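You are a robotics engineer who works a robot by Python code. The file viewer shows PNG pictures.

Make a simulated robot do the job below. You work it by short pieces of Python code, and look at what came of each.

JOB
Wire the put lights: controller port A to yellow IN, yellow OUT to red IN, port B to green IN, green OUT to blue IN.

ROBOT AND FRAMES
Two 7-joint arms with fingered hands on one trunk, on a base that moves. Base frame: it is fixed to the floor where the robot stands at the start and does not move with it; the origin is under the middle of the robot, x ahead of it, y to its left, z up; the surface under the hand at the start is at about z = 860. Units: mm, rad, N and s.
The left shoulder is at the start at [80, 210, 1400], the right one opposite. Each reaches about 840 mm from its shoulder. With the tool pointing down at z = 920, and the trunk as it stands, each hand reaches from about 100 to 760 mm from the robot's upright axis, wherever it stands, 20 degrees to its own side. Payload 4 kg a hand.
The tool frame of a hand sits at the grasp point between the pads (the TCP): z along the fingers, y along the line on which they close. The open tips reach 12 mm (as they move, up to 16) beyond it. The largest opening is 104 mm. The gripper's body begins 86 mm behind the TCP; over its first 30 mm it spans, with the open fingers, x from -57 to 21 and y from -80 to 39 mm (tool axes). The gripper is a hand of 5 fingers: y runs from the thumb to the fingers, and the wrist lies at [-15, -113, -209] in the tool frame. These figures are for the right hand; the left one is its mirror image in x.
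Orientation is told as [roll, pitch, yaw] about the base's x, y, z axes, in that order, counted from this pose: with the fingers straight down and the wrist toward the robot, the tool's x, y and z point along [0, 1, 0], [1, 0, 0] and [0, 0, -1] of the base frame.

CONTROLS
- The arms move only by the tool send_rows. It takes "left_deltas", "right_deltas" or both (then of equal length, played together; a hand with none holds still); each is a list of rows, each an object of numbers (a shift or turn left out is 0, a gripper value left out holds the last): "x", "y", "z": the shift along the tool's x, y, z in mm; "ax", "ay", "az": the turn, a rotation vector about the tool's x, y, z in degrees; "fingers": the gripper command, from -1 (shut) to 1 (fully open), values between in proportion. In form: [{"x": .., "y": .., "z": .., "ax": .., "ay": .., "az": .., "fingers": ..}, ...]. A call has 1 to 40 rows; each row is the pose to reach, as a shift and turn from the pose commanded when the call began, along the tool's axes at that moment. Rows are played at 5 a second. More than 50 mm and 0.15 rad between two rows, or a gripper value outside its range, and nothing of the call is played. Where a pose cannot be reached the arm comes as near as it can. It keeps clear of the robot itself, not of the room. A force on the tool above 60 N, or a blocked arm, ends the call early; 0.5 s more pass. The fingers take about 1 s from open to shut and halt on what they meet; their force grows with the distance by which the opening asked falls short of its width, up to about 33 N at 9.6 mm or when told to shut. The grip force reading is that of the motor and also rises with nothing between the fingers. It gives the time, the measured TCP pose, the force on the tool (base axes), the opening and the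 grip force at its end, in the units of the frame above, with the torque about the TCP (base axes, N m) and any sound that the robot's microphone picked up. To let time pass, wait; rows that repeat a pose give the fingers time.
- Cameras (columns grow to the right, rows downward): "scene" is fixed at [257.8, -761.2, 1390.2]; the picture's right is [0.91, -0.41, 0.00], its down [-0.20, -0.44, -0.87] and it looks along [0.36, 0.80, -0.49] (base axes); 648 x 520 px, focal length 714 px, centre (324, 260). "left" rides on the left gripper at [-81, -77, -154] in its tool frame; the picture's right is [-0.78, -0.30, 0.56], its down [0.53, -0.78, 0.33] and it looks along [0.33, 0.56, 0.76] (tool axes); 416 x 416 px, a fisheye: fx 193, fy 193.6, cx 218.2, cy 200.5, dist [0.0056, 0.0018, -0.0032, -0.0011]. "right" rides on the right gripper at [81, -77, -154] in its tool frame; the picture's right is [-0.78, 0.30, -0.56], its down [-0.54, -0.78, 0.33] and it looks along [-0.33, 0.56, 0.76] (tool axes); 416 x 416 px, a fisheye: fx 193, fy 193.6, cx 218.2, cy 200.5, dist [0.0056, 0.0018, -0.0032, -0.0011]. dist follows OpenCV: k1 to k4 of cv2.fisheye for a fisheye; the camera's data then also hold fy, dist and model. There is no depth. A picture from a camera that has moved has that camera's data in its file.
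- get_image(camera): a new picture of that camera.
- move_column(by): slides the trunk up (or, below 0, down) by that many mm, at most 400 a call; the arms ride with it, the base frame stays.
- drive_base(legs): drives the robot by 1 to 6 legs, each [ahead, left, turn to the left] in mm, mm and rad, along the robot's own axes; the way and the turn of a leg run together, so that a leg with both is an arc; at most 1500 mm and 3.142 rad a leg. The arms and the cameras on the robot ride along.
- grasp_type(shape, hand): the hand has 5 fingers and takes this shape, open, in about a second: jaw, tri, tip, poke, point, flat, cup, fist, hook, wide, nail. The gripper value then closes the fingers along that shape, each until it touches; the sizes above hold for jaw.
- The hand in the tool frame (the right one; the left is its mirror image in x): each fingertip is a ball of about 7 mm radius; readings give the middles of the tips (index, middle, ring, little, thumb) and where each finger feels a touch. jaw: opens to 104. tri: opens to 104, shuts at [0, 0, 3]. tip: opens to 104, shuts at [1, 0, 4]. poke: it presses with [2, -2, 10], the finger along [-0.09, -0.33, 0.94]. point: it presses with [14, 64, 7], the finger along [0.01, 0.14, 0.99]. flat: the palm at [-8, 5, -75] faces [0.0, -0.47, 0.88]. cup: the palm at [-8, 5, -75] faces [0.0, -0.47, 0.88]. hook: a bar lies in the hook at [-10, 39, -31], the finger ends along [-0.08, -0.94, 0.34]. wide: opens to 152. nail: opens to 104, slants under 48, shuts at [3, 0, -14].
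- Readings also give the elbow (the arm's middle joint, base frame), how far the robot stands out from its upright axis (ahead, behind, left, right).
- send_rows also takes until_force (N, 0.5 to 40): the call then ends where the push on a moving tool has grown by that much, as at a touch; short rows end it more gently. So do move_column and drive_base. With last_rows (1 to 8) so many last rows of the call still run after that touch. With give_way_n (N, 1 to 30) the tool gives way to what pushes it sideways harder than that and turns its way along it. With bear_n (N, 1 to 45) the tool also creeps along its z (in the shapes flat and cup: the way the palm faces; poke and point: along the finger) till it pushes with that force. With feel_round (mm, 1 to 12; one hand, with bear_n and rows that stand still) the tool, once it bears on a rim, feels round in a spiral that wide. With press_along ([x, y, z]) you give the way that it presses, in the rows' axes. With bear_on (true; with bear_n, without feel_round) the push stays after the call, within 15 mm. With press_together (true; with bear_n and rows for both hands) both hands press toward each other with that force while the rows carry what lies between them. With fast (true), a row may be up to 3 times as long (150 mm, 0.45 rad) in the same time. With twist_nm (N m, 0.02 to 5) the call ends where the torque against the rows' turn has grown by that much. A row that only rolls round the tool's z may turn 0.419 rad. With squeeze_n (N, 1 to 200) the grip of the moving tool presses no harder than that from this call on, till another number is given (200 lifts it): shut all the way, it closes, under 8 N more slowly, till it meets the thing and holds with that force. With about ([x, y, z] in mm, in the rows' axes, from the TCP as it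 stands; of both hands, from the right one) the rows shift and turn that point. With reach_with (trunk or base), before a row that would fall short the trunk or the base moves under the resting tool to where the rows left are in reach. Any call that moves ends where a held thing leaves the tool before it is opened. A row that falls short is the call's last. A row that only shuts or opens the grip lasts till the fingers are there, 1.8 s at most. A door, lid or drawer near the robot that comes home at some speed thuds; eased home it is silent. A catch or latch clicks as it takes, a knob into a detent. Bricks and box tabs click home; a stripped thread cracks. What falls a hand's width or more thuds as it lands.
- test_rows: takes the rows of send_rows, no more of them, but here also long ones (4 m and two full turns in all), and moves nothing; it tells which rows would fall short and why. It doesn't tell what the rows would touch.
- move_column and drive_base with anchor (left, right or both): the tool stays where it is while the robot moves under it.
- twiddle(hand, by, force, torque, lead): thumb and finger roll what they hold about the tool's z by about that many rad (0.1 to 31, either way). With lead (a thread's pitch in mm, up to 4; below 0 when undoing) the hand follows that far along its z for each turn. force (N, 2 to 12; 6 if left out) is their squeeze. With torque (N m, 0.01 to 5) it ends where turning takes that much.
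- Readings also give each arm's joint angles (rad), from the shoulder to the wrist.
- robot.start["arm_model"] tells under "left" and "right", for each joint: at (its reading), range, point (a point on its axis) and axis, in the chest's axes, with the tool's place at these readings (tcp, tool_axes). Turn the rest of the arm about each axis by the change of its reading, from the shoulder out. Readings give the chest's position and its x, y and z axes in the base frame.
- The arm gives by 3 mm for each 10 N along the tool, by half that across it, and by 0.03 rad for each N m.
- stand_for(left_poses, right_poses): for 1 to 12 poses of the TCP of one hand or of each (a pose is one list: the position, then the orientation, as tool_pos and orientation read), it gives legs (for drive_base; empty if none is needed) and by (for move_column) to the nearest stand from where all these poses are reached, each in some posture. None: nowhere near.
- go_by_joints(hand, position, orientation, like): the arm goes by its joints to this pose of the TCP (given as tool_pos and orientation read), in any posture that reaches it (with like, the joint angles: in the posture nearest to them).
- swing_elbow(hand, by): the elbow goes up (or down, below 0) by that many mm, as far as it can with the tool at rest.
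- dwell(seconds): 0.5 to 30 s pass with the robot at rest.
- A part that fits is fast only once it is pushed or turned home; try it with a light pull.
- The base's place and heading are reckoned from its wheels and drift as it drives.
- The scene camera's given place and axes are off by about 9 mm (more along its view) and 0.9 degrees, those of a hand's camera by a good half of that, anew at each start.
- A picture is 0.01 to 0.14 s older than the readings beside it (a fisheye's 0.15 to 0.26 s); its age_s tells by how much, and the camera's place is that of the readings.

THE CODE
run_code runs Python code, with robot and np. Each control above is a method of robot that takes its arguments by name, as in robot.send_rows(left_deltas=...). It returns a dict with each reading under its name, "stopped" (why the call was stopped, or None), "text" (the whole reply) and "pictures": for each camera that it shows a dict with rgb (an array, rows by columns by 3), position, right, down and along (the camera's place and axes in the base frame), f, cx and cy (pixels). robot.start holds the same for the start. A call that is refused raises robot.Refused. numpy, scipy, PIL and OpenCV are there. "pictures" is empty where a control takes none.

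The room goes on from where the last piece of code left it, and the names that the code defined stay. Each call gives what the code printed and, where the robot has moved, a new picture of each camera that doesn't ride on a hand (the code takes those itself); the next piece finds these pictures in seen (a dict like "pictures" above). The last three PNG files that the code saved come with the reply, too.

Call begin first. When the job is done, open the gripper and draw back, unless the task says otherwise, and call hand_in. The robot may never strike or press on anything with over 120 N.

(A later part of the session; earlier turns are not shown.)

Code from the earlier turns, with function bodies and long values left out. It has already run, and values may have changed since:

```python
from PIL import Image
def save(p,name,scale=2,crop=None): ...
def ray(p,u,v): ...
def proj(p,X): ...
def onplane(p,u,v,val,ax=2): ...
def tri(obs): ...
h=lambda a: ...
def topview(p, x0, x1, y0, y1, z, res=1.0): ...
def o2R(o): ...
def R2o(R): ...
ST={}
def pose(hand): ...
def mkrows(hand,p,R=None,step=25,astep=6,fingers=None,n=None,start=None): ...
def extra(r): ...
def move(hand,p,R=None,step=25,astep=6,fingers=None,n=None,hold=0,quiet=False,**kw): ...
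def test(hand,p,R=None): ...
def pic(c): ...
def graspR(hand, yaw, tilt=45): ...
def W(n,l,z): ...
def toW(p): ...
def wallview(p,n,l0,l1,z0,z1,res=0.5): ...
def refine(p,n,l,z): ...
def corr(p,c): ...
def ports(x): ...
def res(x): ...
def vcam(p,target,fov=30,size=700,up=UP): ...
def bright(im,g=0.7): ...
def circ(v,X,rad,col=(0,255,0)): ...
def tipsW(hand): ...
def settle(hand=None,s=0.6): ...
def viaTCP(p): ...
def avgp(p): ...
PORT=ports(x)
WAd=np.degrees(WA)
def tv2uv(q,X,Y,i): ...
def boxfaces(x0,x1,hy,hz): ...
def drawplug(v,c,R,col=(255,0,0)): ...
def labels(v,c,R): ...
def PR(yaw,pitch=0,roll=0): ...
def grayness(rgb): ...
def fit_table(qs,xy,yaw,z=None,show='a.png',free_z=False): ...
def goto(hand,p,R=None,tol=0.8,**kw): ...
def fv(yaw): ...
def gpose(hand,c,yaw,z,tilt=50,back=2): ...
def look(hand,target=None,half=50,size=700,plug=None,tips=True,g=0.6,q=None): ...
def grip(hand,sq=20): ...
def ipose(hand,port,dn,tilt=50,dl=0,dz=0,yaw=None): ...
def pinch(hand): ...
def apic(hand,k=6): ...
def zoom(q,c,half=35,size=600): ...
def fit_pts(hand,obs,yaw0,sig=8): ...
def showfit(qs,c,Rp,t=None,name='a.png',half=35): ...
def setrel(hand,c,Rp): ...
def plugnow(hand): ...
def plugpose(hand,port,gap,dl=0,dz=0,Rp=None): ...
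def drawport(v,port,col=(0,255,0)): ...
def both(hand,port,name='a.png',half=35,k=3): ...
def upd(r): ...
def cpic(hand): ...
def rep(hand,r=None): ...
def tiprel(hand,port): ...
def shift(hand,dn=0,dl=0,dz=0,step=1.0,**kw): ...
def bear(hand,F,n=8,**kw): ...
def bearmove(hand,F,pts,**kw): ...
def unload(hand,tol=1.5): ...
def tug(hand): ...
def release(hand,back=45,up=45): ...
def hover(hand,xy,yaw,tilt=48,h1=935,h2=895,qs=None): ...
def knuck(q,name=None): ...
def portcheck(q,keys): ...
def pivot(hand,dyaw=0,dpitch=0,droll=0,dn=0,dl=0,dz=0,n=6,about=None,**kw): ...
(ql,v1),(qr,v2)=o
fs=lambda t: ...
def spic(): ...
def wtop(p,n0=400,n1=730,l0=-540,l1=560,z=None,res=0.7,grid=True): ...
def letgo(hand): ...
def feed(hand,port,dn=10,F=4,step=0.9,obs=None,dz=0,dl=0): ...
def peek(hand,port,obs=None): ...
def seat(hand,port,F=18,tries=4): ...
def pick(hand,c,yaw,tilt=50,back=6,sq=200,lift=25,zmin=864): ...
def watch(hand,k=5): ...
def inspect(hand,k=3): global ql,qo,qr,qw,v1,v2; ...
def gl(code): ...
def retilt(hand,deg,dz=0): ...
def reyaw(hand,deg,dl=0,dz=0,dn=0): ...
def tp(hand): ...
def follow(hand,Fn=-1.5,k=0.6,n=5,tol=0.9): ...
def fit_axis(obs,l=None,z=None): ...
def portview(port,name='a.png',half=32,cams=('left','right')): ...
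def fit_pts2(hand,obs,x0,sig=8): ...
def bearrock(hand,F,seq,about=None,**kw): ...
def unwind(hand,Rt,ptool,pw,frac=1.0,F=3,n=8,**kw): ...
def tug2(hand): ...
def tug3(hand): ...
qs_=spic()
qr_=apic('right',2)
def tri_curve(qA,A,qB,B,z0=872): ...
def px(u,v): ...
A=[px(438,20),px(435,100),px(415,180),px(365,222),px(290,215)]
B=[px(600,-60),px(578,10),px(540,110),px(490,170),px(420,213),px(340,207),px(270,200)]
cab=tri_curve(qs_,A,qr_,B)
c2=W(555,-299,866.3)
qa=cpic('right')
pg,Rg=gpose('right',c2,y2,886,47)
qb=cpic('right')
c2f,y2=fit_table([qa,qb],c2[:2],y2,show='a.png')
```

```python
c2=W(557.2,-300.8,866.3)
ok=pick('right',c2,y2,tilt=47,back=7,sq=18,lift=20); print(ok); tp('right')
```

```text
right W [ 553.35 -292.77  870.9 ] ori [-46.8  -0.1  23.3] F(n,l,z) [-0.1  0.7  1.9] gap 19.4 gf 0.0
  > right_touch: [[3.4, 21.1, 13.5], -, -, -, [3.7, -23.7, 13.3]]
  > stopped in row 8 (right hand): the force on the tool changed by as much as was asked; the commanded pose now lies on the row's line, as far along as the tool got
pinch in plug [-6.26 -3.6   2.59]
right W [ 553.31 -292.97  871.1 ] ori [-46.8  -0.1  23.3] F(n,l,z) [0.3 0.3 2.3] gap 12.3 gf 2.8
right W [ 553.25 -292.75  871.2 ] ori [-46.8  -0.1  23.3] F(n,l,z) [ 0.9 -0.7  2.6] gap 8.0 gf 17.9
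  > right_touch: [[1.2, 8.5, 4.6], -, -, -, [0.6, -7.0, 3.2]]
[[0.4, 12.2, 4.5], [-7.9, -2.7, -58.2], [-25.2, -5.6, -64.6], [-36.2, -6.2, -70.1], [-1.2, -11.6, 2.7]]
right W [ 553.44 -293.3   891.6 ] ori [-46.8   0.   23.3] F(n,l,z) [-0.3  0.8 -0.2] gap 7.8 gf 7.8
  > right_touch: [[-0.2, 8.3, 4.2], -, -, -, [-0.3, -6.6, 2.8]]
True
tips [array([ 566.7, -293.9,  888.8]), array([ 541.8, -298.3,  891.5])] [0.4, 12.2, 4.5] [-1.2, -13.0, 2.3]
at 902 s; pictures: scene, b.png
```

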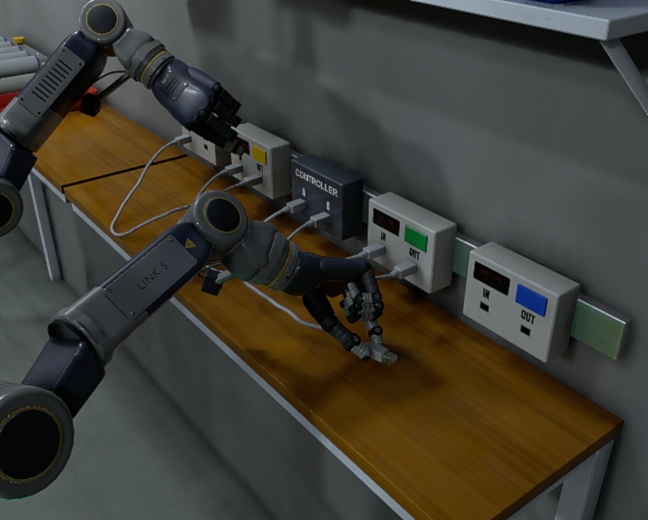

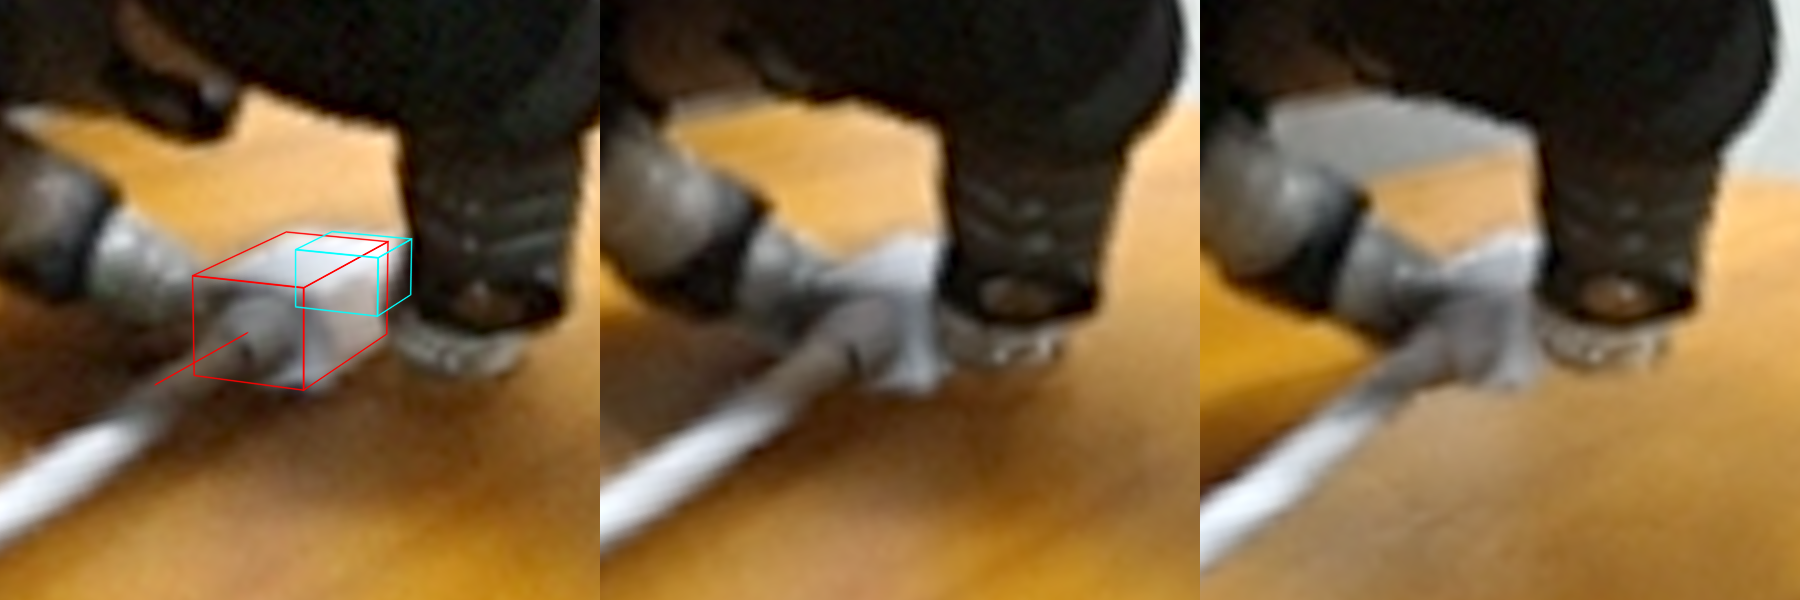

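```python
move('right',W(545,-365,915),step=5,until_force=2.5); tp('right')
if not ST['stopped']:
    move('right',W(555,-425,935),step=5,until_force=2.5); tp('right')
r=settle(s=0.6); print(toW(r['right_mean force']))
qs_=spic(); ql_=apic('left',2); qr_=cpic('right'); save(qr_,'cam.png',2)
v=zoom(qs_,W(570,-230,900),230,1000); Image.fromarray(v['rgb']).save('a.png')
```

```text
right W [ 543.66 -365.57  913.3 ] ori [-46.8  -0.1  23.3] F(n,l,z) [-0.4  0.8 -0.1] gap 7.8 gf 8.7
  > right_touch: [[0.0, 8.5, 4.1], -, -, -, [-0.4, -6.8, 2.4]]
tips [array([ 556.2, -366.2,  909.9]), array([ 531.4, -370.5,  912.6])] [0.4, 12.2, 4.5] [-1.2, -13.0, 2.3]
right W [ 554.57 -425.83  935.8 ] ori [-46.7   0.   23.2] F(n,l,z) [0.7 0.7 0.2] gap 7.8 gf 8.3
  > right_touch: [[0.1, 8.6, 3.2], -, -, -, [-0.1, -6.7, 2.8]]
tips [array([ 567.1, -426.4,  932.4]), array([ 542.3, -430.8,  935.1])] [0.4, 12.2, 4.5] [-1.2, -13.0, 2.3]
[-0.48  0.36 -0.46]
at 909 s; pictures: scene, cam.png, a.png
```

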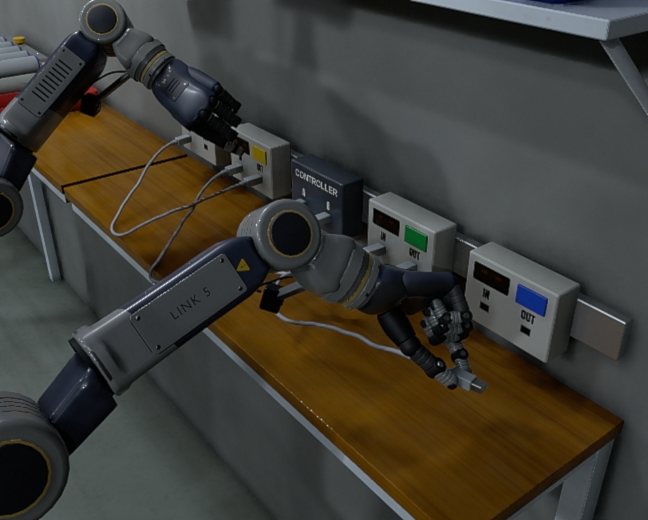

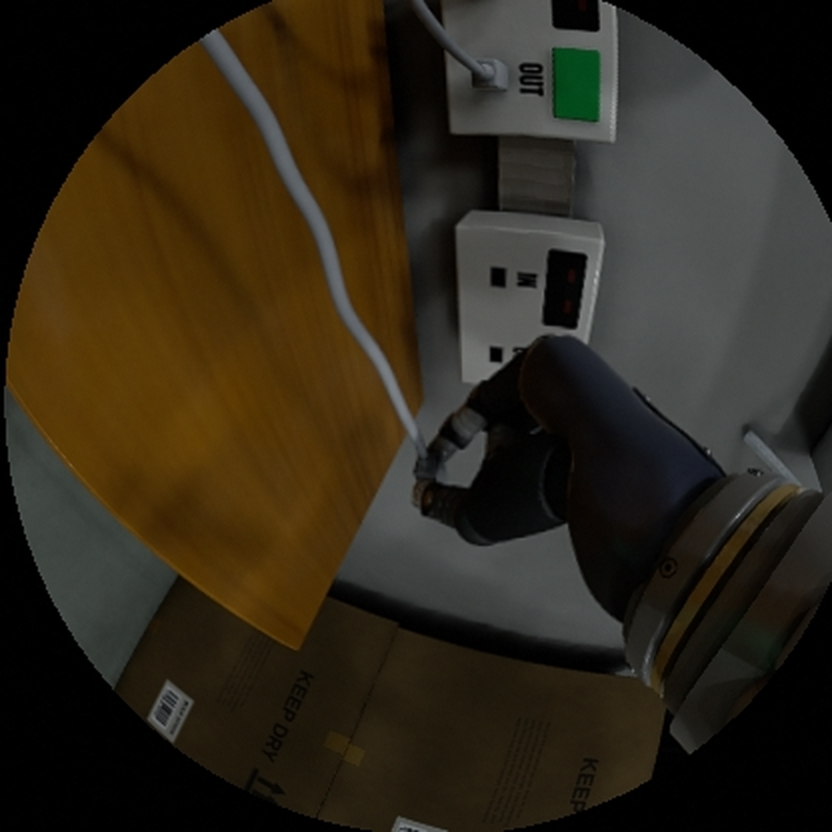

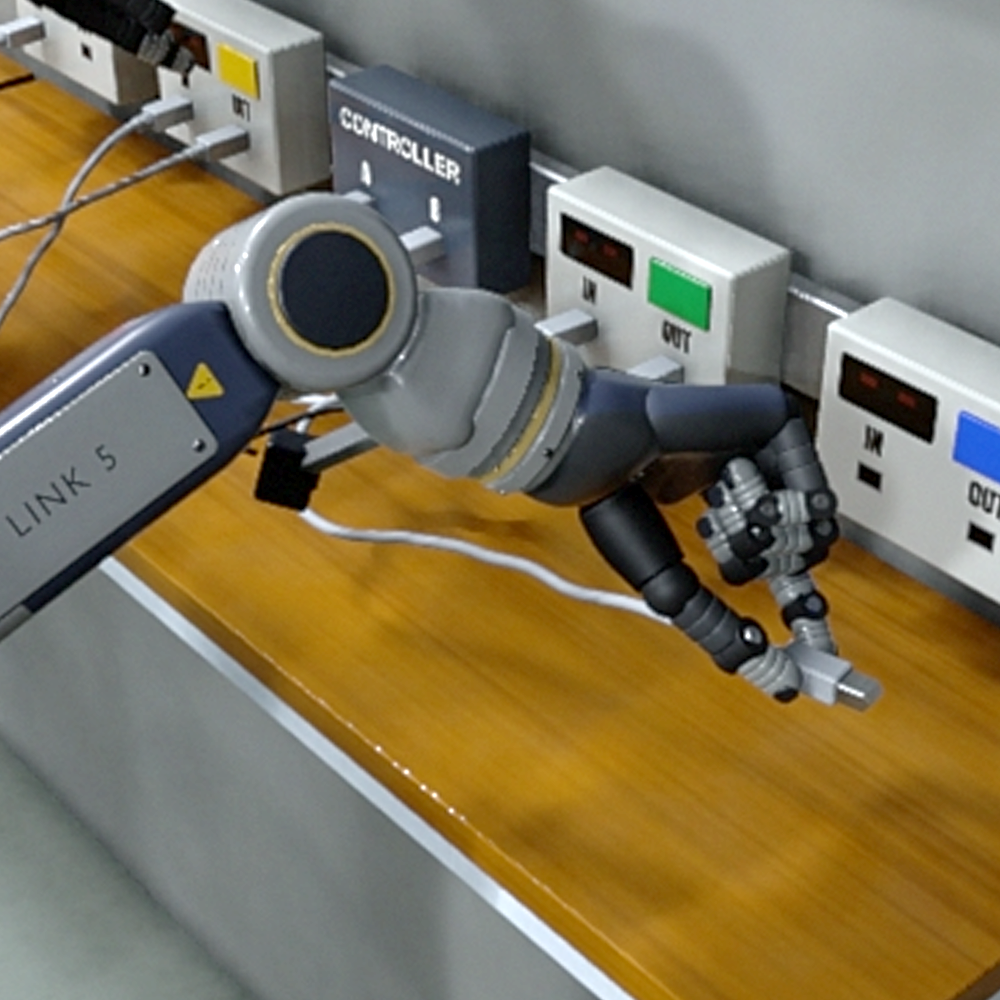

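```python
print(test('right',W(640,-366.5,946),graspR('right',WAd+4,60)))
print(test('left',W(610,-243,1006),graspR('left',WAd-12,45)))
move('right',W(570,-400,948),graspR('right',WAd-40,47),step=7,astep=3,hold=1); tp('right')
goto('right',W(597,-366,948),graspR('right',WAd+2,47),step=7,astep=3); tp('right')
print('elbows',toW(np.array(ST['right_elbow'])),toW(np.array(ST['left_elbow'])))
```

```text
every row is in reach
right fingertips at the last pose, as now bent (base frame): [[703.0, -210.0, 942.0], [658.0, -237.0, 982.0], [662.0, -240.0, 1000.0], [663.0, -239.0, 1013.0], [710.0, -234.0, 945.0]]
every row is in reach
left fingertips at the last pose, as now bent (base frame): [[652.0, -124.0, 1003.0], [621.0, -106.0, 1045.0], [628.0, -102.0, 1062.0], [631.0, -101.0, 1075.0], [651.0, -93.0, 1004.0]]
right W [ 570.93 -400.82  947.4 ] ori [-47.2   0.1  61.9] F(n,l,z) [-0.8 -0.8 -0.3] gap 7.8 gf 7.6
  > right_touch: [[-0.2, 7.7, 4.1], -, -, -, [0.3, -7.3, 2.5]]
tips [array([ 581.1, -393.5,  944. ]), array([ 564.4, -412.1,  945.1])] [0.4, 12.2, 4.5] [0.1, -12.8, 3.3]
right W [ 598.45 -364.82  948.8 ] ori [-47.   -0.2 104.1] F(n,l,z) [-1.2  0.1 -0.2] gap 7.3 gf 8.3
tips [array([ 601.1, -352.5,  945.5]), array([ 602. , -377.3,  947.9])] [0.4, 12.2, 4.5] [-1.5, -12.6, 2.9]
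elbows [ 167.6  -409.94 1057.3 ] [256.11 209.43 982.6 ]
at 917 s; pictures: scene
```

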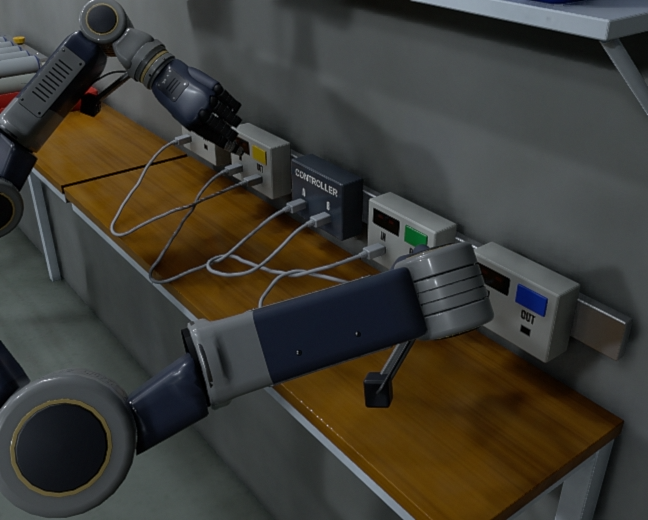

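```python
goto('left',W(585,-235,1030),graspR('left',WAd-12,45),step=22,tol=5)
goto('left',W(610,-243,1008),graspR('left',WAd-12,45),step=10,tol=3)
print('elbows',toW(np.array(ST['right_elbow'])),toW(np.array(ST['left_elbow'])))
settle(); inspect('right')
```

```text
left W [ 586.47 -236.09 1030.4 ] ori [ 45.    0.2 -89.8] F(n,l,z) [0.2 0.2 0.5] gap 14.0 gf 0.0
left W [ 609.05 -241.89 1005.4 ] ori [ 44.9  -0.3 -89.7] F(n,l,z) [-0.2 -0.3 -0.1] gap 14.0 gf 0.2
elbows [ 167.6  -409.94 1057.3 ] [ 310.7   100.34 1034.5 ]
right W [ 597.48 -366.35  948.85] ori [-47.1  -0.3 104.1] F(n,l,z) [-0.4  0.5  0.8] gap 6.6 gf 7.8
[1.7, 12.7, 5.0] [0.3, -11.5, 3.6]
at 923 s; pictures: scene, a.png
```

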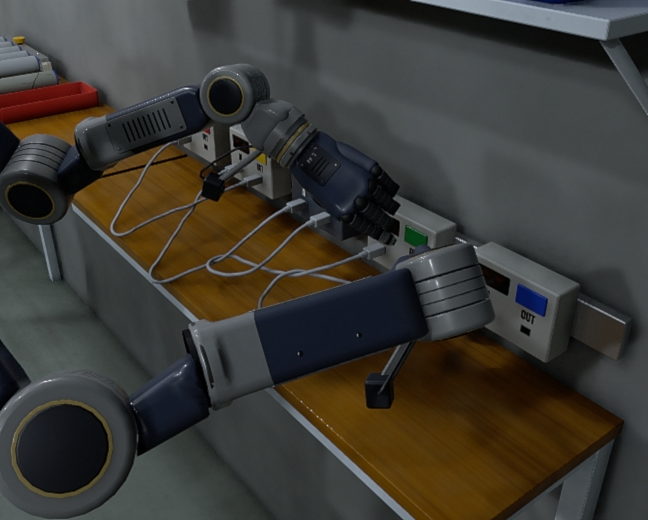

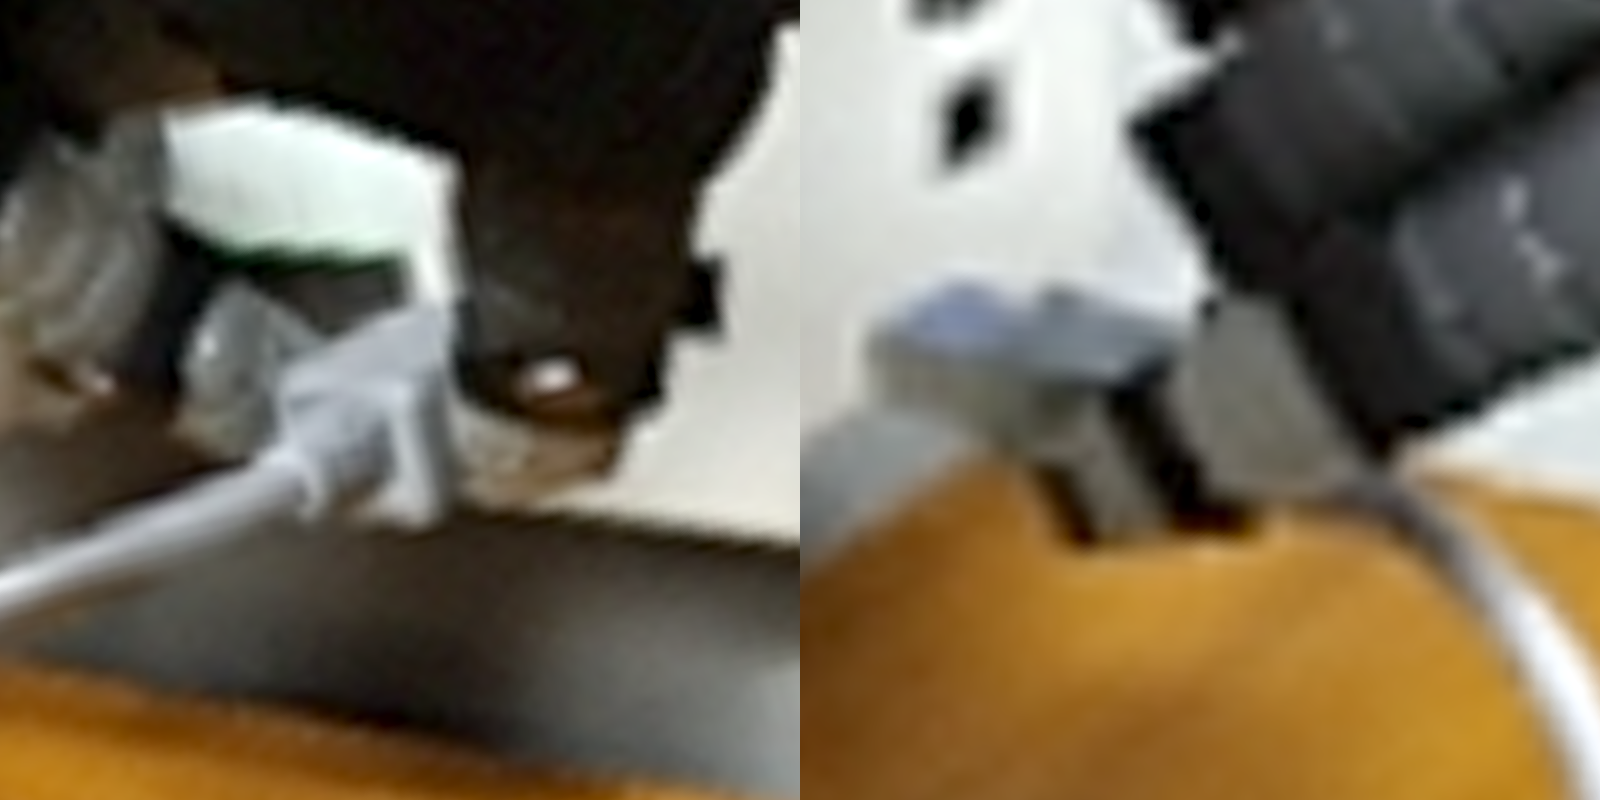

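```python
obs=[(v1,'rtl',(282,385)),(v1,'rtr',(425,392)),(v1,'rbr',(432,528)),(v1,'ftl',(408,305)),
     (v2,'ttl',(72,330)),(v2,'ttr',(150,278)),(v2,'tbl',(72,400)),(v2,'ftl',(185,350)),(v2,'fbl',(185,455)),(v2,'ftr',(255,285))]
c,Rp,t=fit_pts2('right',obs,[WAd,0,0]); showfit([qo,qw],c,Rp,t); setrel('right',c,Rp); print(tiprel('right','bIN'))
portcheck(qw,['bIN','bOUT'])
v=zoom(qw,PORT['bIN'],30,600); w=v['rgb'].copy(); drawport(v,'bIN'); u=zoom(qo,PORT['bIN'],30,600); drawport(u,'bIN'); Image.fromarray(np.hstack([w,v['rgb'],u['rgb']])).save('b.png')
```

```text
c [ 604.25 -365.76  943.59] ypr [12.63  4.42 -3.93] pinch in plug [-4.19  0.01  1.94] shifts [-0.04  0.01 -0.22  0.25  0.97 -0.17] cost 2.9443964464808228
res [-5. -0.  0. -1.  6. -0. -0. -1.  4. -2. -8.  4.  5. -1. -4. -5. -4.  9.  8. -1.]
[-32.4    0.92   2.07]
bIN seen - model: dl 1.0 dz 0.1
bOUT seen - model: dl 1.6 dz 0.1
at 923 s; pictures: a.png, b.png
```

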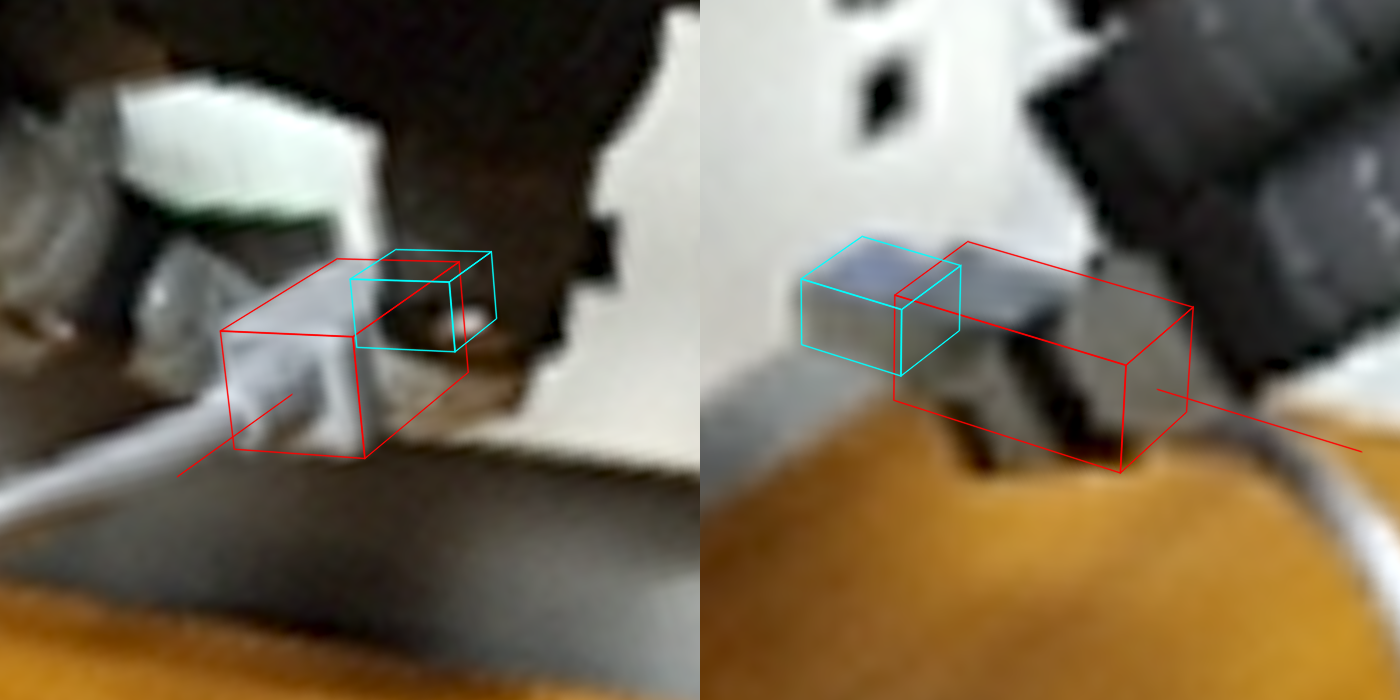

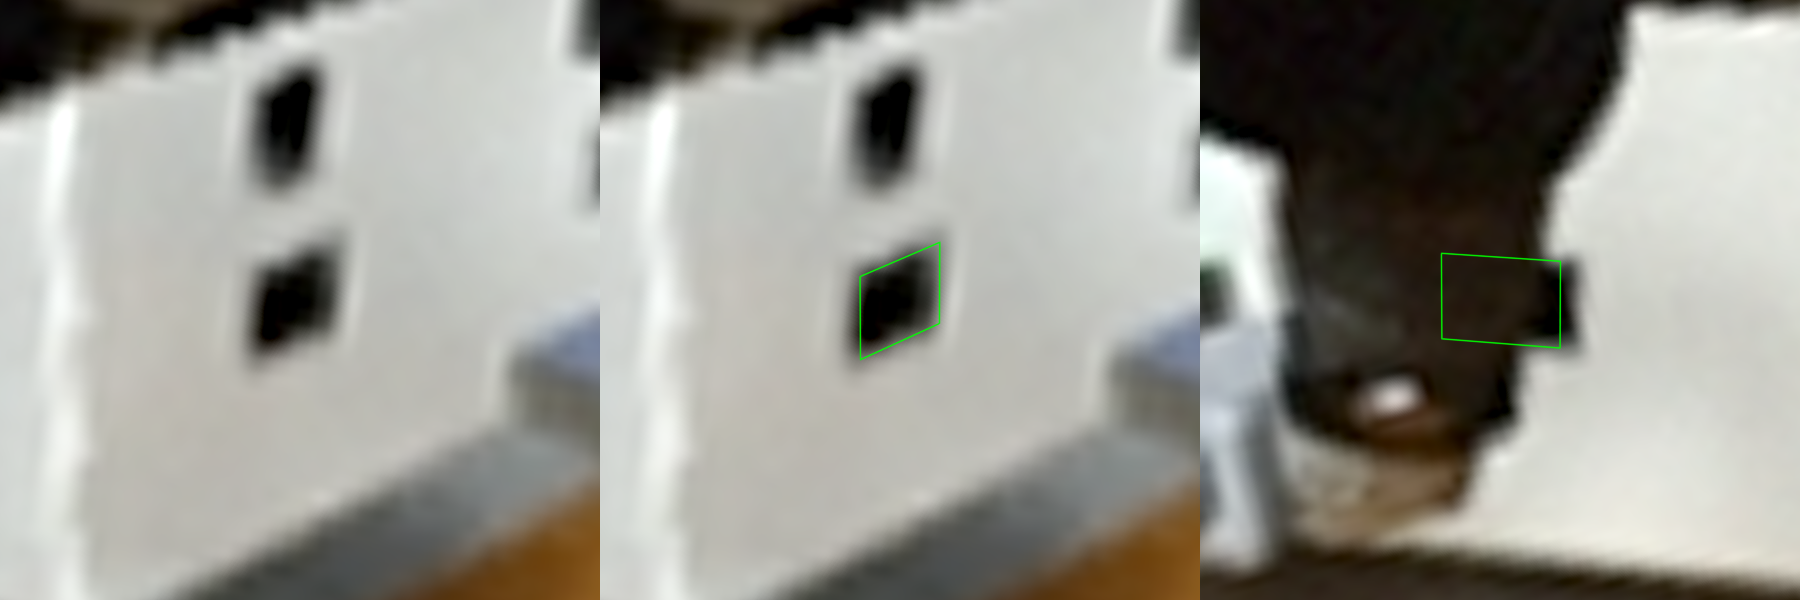

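```python
goto('right',*plugpose('right','bIN',6,dz=-0.3,dl=-0.4,Rp=PR(WAd+1,0.5,-0.5)),step=4,astep=2); tp('right')
o=both('right','bIN')
```

```text
right W [ 623.8  -368.25  947.9 ] ori [-43.5  -3.6 104.3] F(n,l,z) [ 0.   0.1 -0.3] gap 6.6 gf 8.3
tips [array([ 624.8, -355. ,  944.9]), array([ 626.3, -380.6,  944.5])] [1.5, 13.0, 3.8] [0.3, -12.6, 3.3]
tip rel port (n,l,z) [-6.35 -0.44 -0.84]
at 928 s; pictures: scene, a.png
```

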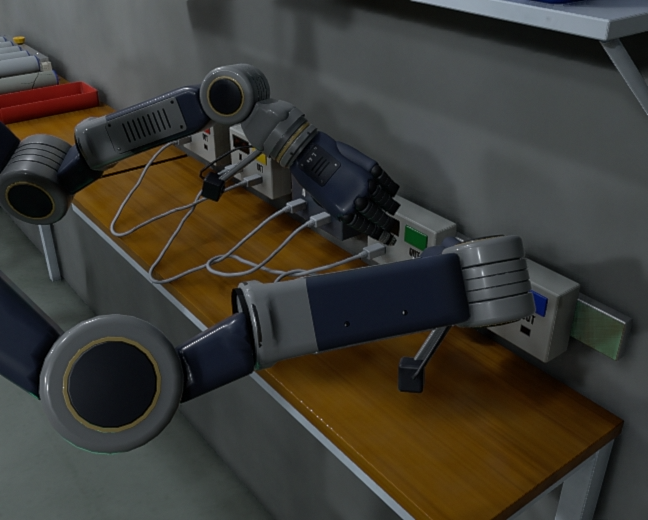

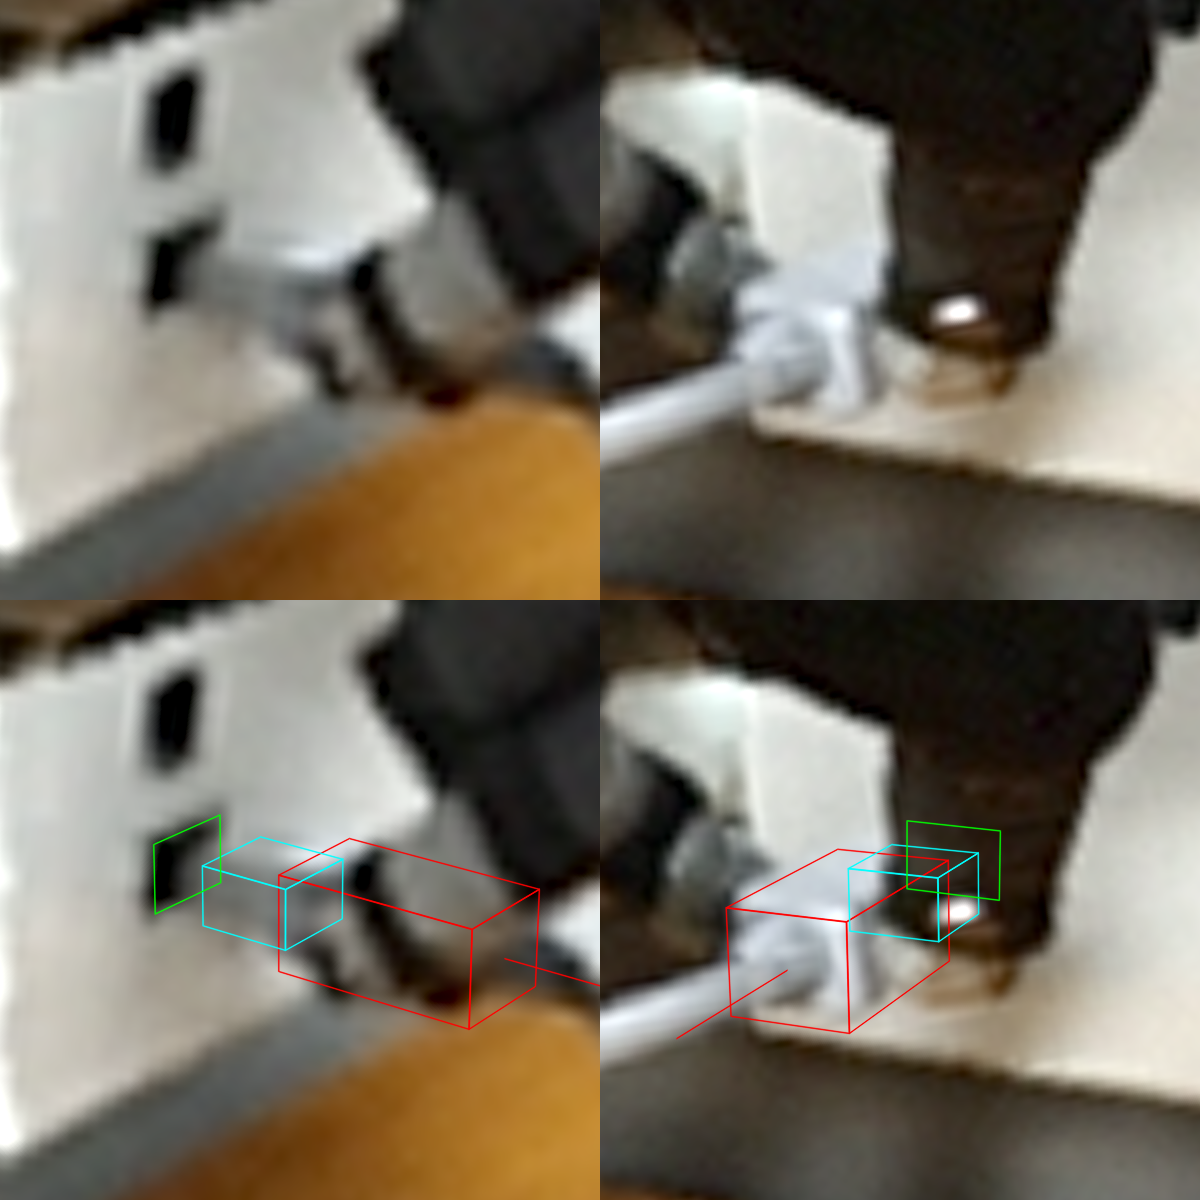

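```python
shift('right',dl=-0.6,dz=0.4,dn=1,step=0.5,hold=2,squeeze_n=10); print(tiprel('right','bIN')); tp('right')
feed('right','bIN',dn=10,F=2.2,step=0.6)
```

```text
right W [ 624.63 -368.64  950.  ] ori [-43.5  -3.6 104.3] F(n,l,z) [-0.1 -0.1 -0.2] gap 6.5 gf 5.3
  > right_touch: [[1.6, 6.8, 4.6], -, -, -, [-0.1, -8.3, 3.4]]
[-5.53 -0.92  1.26]
tips [array([ 626.1, -356.6,  946.8]), array([ 627.2, -381. ,  946.6])] [1.3, 11.8, 4.2] [0.3, -12.6, 3.3]
[-5.53 -0.92  1.26] [1.3, 11.8, 4.2] [0.3, -12.6, 3.3]
right W [ 629.3  -370.26  949.  ] ori [-43.5  -3.6 104.3] F(n,l,z) [-0.8  1.2 -0.8] gap 7.3 gf 5.5
  > right_touch: [[1.1, 7.5, 4.1], -, -, -, [-1.3, -7.1, 4.2]]
  > stopped in row 13 (right hand): the force on the tool changed by as much as was asked; the commanded pose now lies on the row's line, as far along as the tool got
[-0.87 -2.54  0.26] [-0.3, 11.9, 5.1] [-0.5, -12.9, 2.6]
at 932 s; pictures: scene, a.png
```

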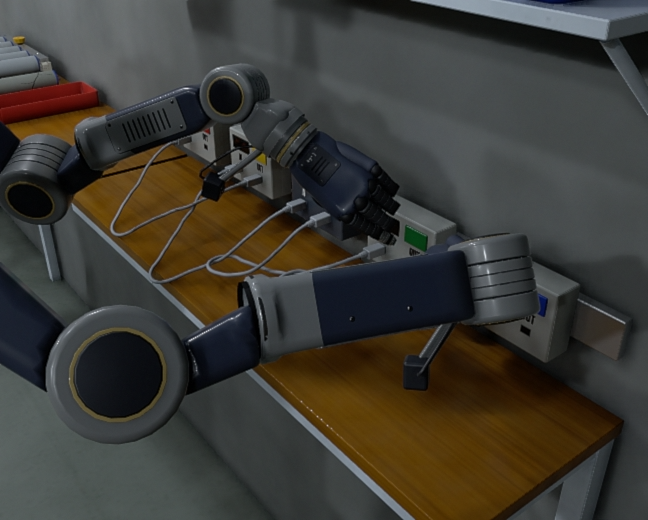

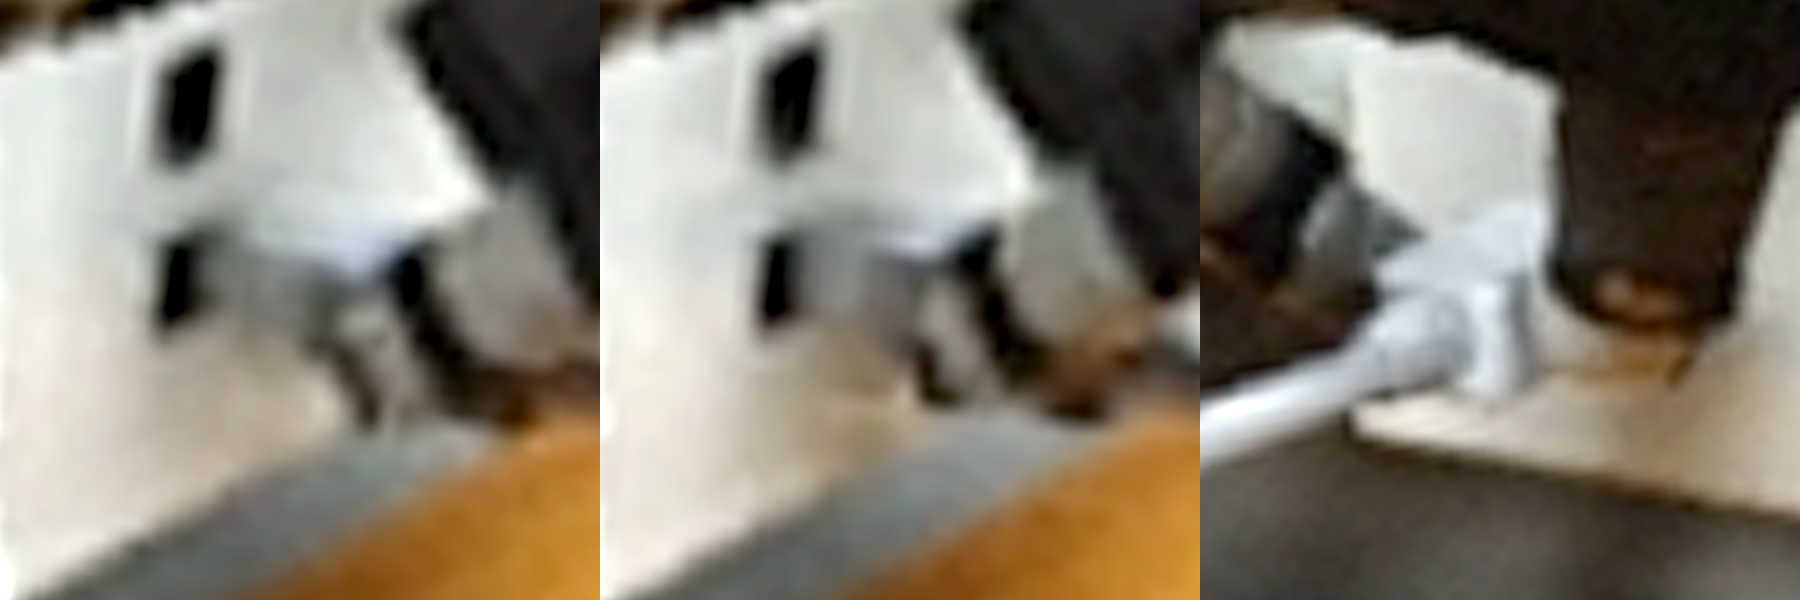

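```python
shift('right',dn=-2.0,dl=1.2,dz=-0.4,step=0.8,hold=1,quiet=True)
pa,Ra=pose('right'); tr=tiprel('right','bIN'); print(tr)
goto('right',pa+W(-3.0-tr[0],0.2-tr[1],-0.6-tr[2]),Ra,step=0.7,tol=0.6); tp('right')
feed('right','bIN',dn=8,F=2.2,step=0.6)
```

```text
[-2.33 -0.28 -0.94]
right W [ 626.99 -367.2   947.7 ] ori [-43.5  -3.6 104.3] F(n,l,z) [-1.   1.3 -0.8] gap 7.2 gf 4.4
tips [array([ 629.3, -355.1,  945. ]), array([ 629.3, -379.8,  945. ])] [0.4, 11.8, 4.4] [0.0, -12.8, 2.7]
[-3.18  0.51 -1.04] [0.4, 11.8, 4.4] [0.0, -12.8, 2.7]
right W [ 630.05 -368.17  948.8 ] ori [-43.5  -3.6 104.3] F(n,l,z) [-0.2 -0.1 -1. ] gap 8.5 gf 8.9
  > right_touch: [[1.2, 7.6, 3.6], -, -, -, [0.2, -8.4, 3.9]]
  > stopped in row 9 (right hand): the force on the tool changed by as much as was asked; the commanded pose now lies on the row's line, as far along as the tool got
[-0.11 -0.45  0.06] [1.3, 11.8, 3.8] [0.0, -12.8, 2.7]
at 938 s; pictures: scene, a.png
```

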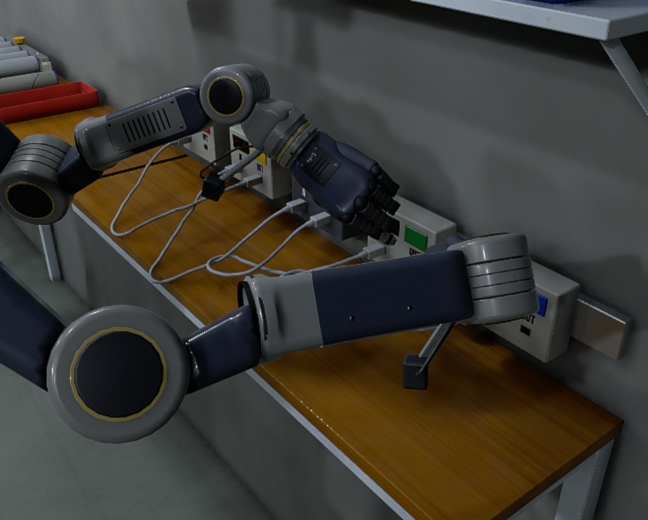

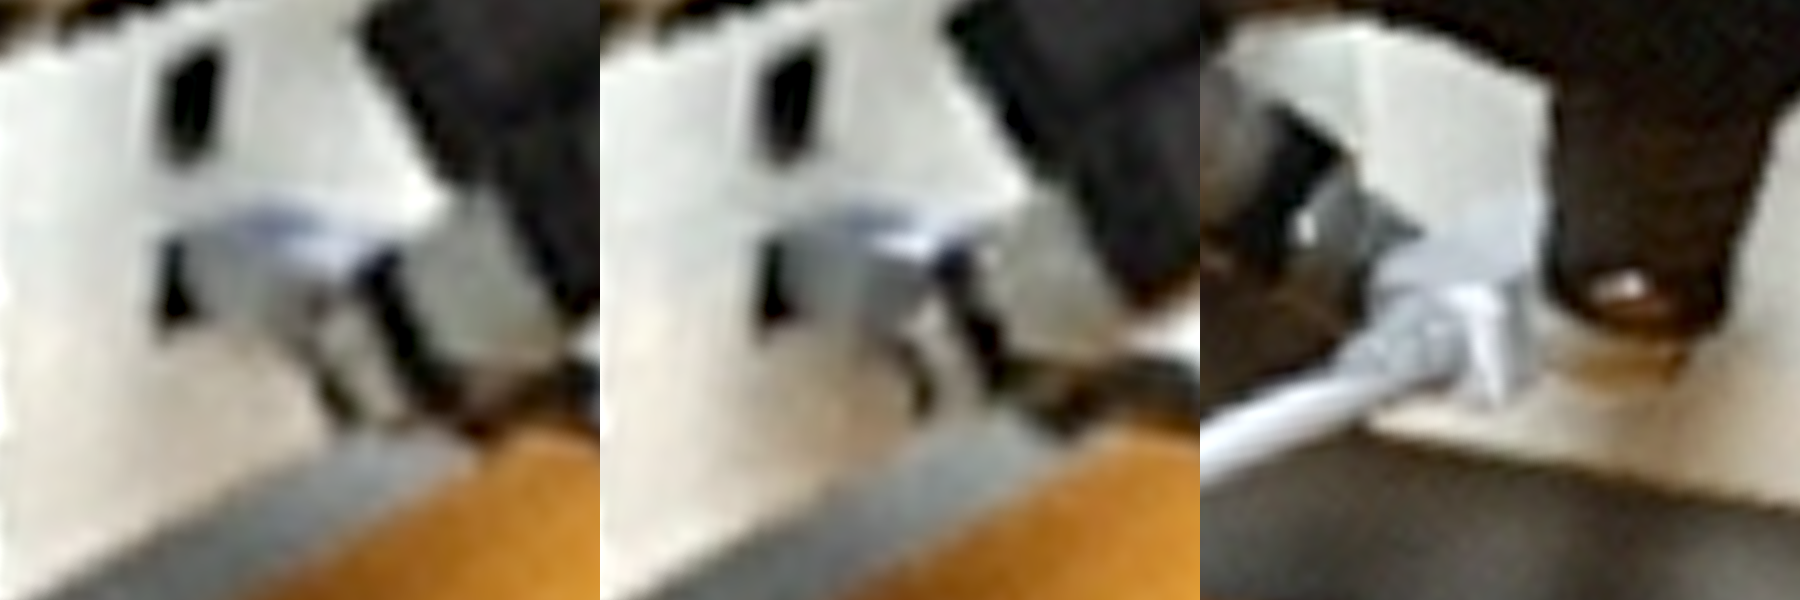

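```python
shift('right',dn=-3,dl=1.5,dz=-1.3,step=0.8,hold=2); tp('right'); settle(); inspect('right',k=4)
```

```text
right W [ 626.18 -367.64  947.7 ] ori [-43.5  -3.6 104.3] F(n,l,z) [ 0.6  0.6 -0.8] gap 7.3 gf 4.1
  > right_touch: [[0.9, 6.3, 3.9], -, -, -, [-0.8, -8.1, 4.0]]
tips [array([ 627.4, -355.6,  944.8]), array([ 630.5, -381.4,  944.5])] [1.3, 11.8, 3.8] [-1.2, -14.1, 4.3]
right W [ 626.81 -367.4   947.45] ori [-43.5  -3.6 104.3] F(n,l,z) [ 0.5  0.1 -1. ] gap 7.3 gf 4.2
[1.3, 11.8, 3.8] [-1.2, -14.1, 4.3]
at 940 s; pictures: scene, a.png
```

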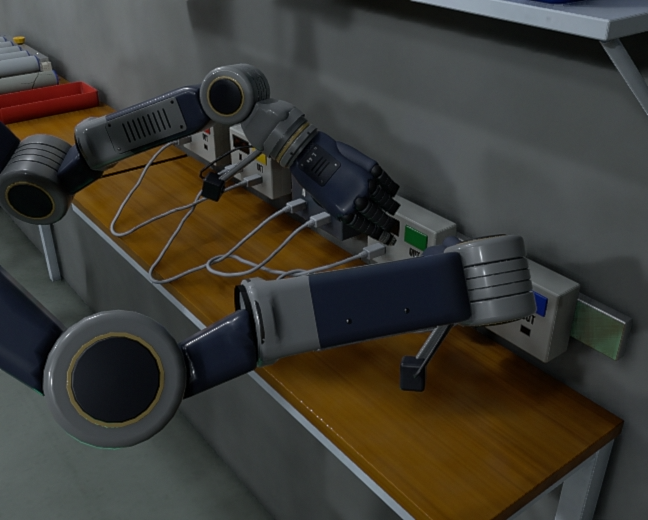

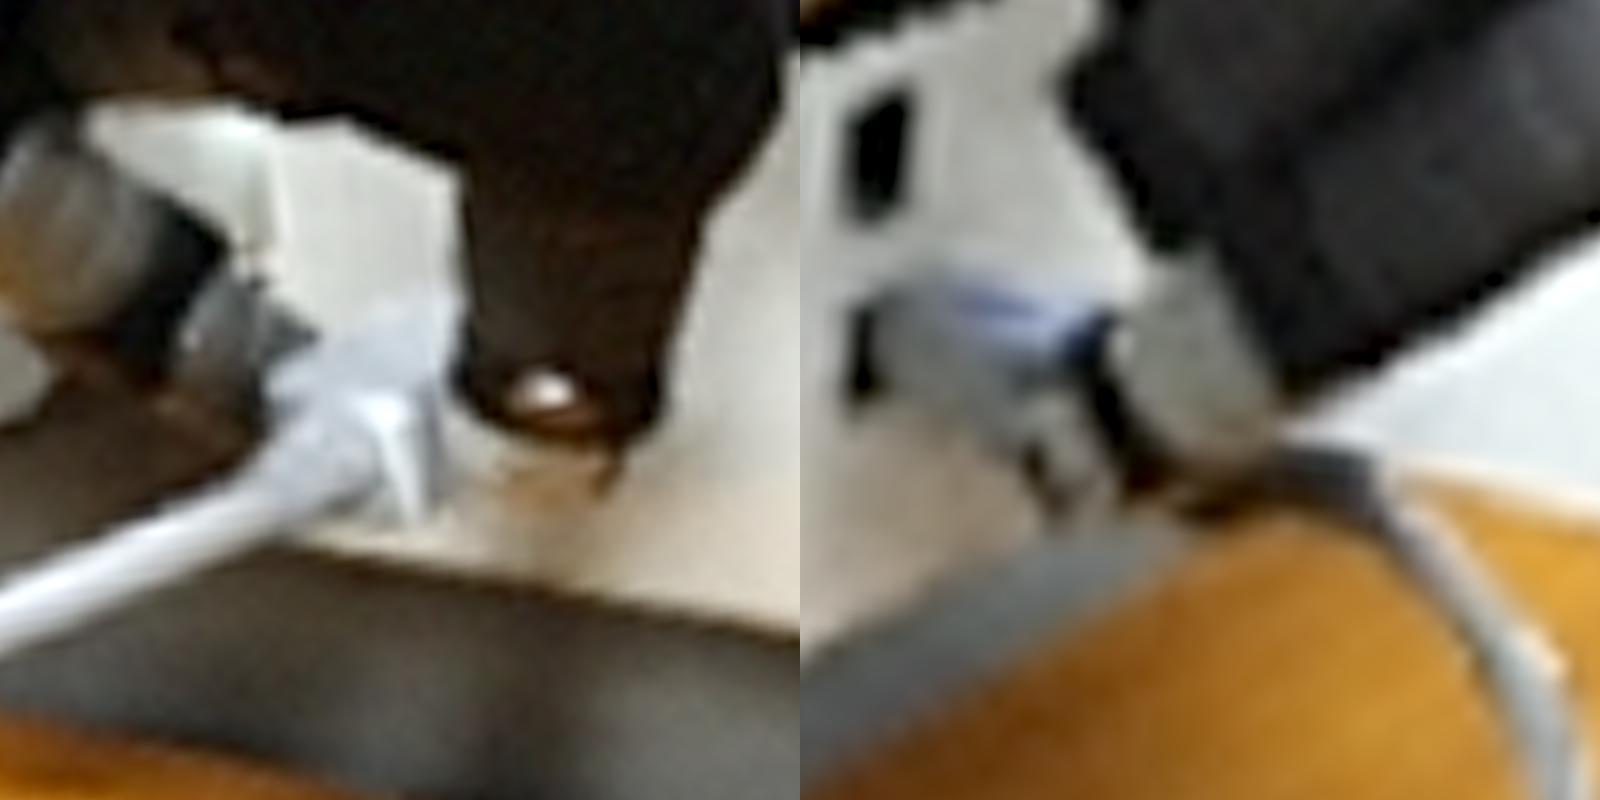

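```python
obs=[(v1,'rtl',(268,385)),(v1,'rtr',(412,398)),(v1,'rbr',(422,530)),(v1,'ftl',(408,295)),
     (v2,'ttl',(80,300)),(v2,'ttr',(150,258)),(v2,'tbl',(75,368)),(v2,'ftl',(185,335)),(v2,'fbl',(180,435)),(v2,'rbl',(425,525))]
c,Rp,t=fit_pts2('right',obs,[WAd,0,0]); showfit([qo,qw],c,Rp,t); setrel('right',c,Rp); print(tiprel('right','bIN'))
```

```text
c [ 633.51 -367.98  943.4 ] ypr [13.39  5.29 -2.55] pinch in plug [-3.8  -0.26  1.36] shifts [-0.28  0.2  -0.43  0.76  1.18  0.95] cost 4.668330738177866
res [ -0.  -1.   4.  -1.   5.   1.  -7.  -3.   2.  -0.   5.   1.   6.   3.  -4. -17.  -3.   5.  -2.   4.]
[-3.18 -0.96  2.26]
at 940 s; pictures: a.png
```

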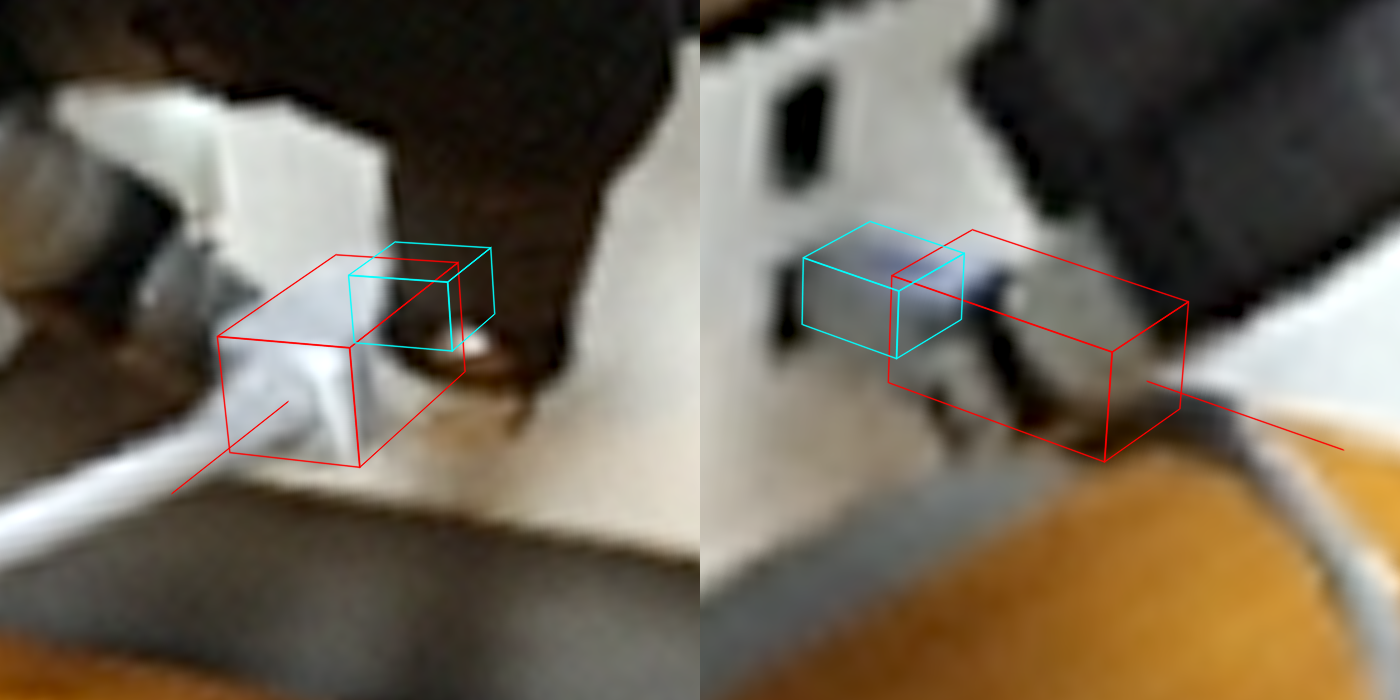

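```python
goto('right',*plugpose('right','bIN',4.5,dz=-0.9,dl=0.1,Rp=PR(WAd+1,3,-0.5)),step=1.0,astep=1,tol=0.6); tp('right')
feed('right','bIN',dn=9,F=2.2,step=0.6)
```

```text
right W [ 625.09 -367.    944.7 ] ori [-41.1  -5.6 104.5] F(n,l,z) [0.1 0.5 0.6] gap 7.3 gf 5.1
tips [array([ 626.1, -354.8,  942.2]), array([ 629.4, -380.6,  940.9])] [1.3, 11.8, 3.8] [-1.2, -14.1, 4.3]
[-5.02 -0.3  -1.87] [1.3, 11.8, 3.8] [-1.2, -14.1, 4.3]
right W [ 630.88 -364.36  944.4 ] ori [-41.1  -5.6 104.5] F(n,l,z) [-0.5 -0.2 -0.4] gap 7.2 gf 5.9
  > right_touch: [[0.6, 8.4, 3.8], -, -, -, [-0.4, -6.4, 3.6]]
  > stopped in row 11 (right hand): the force on the tool changed by as much as was asked; the commanded pose now lies on the row's line, as far along as the tool got
[ 0.77  2.34 -2.17] [0.8, 13.0, 5.4] [0.7, -12.6, 2.9]
at 946 s; pictures: scene, a.png
```

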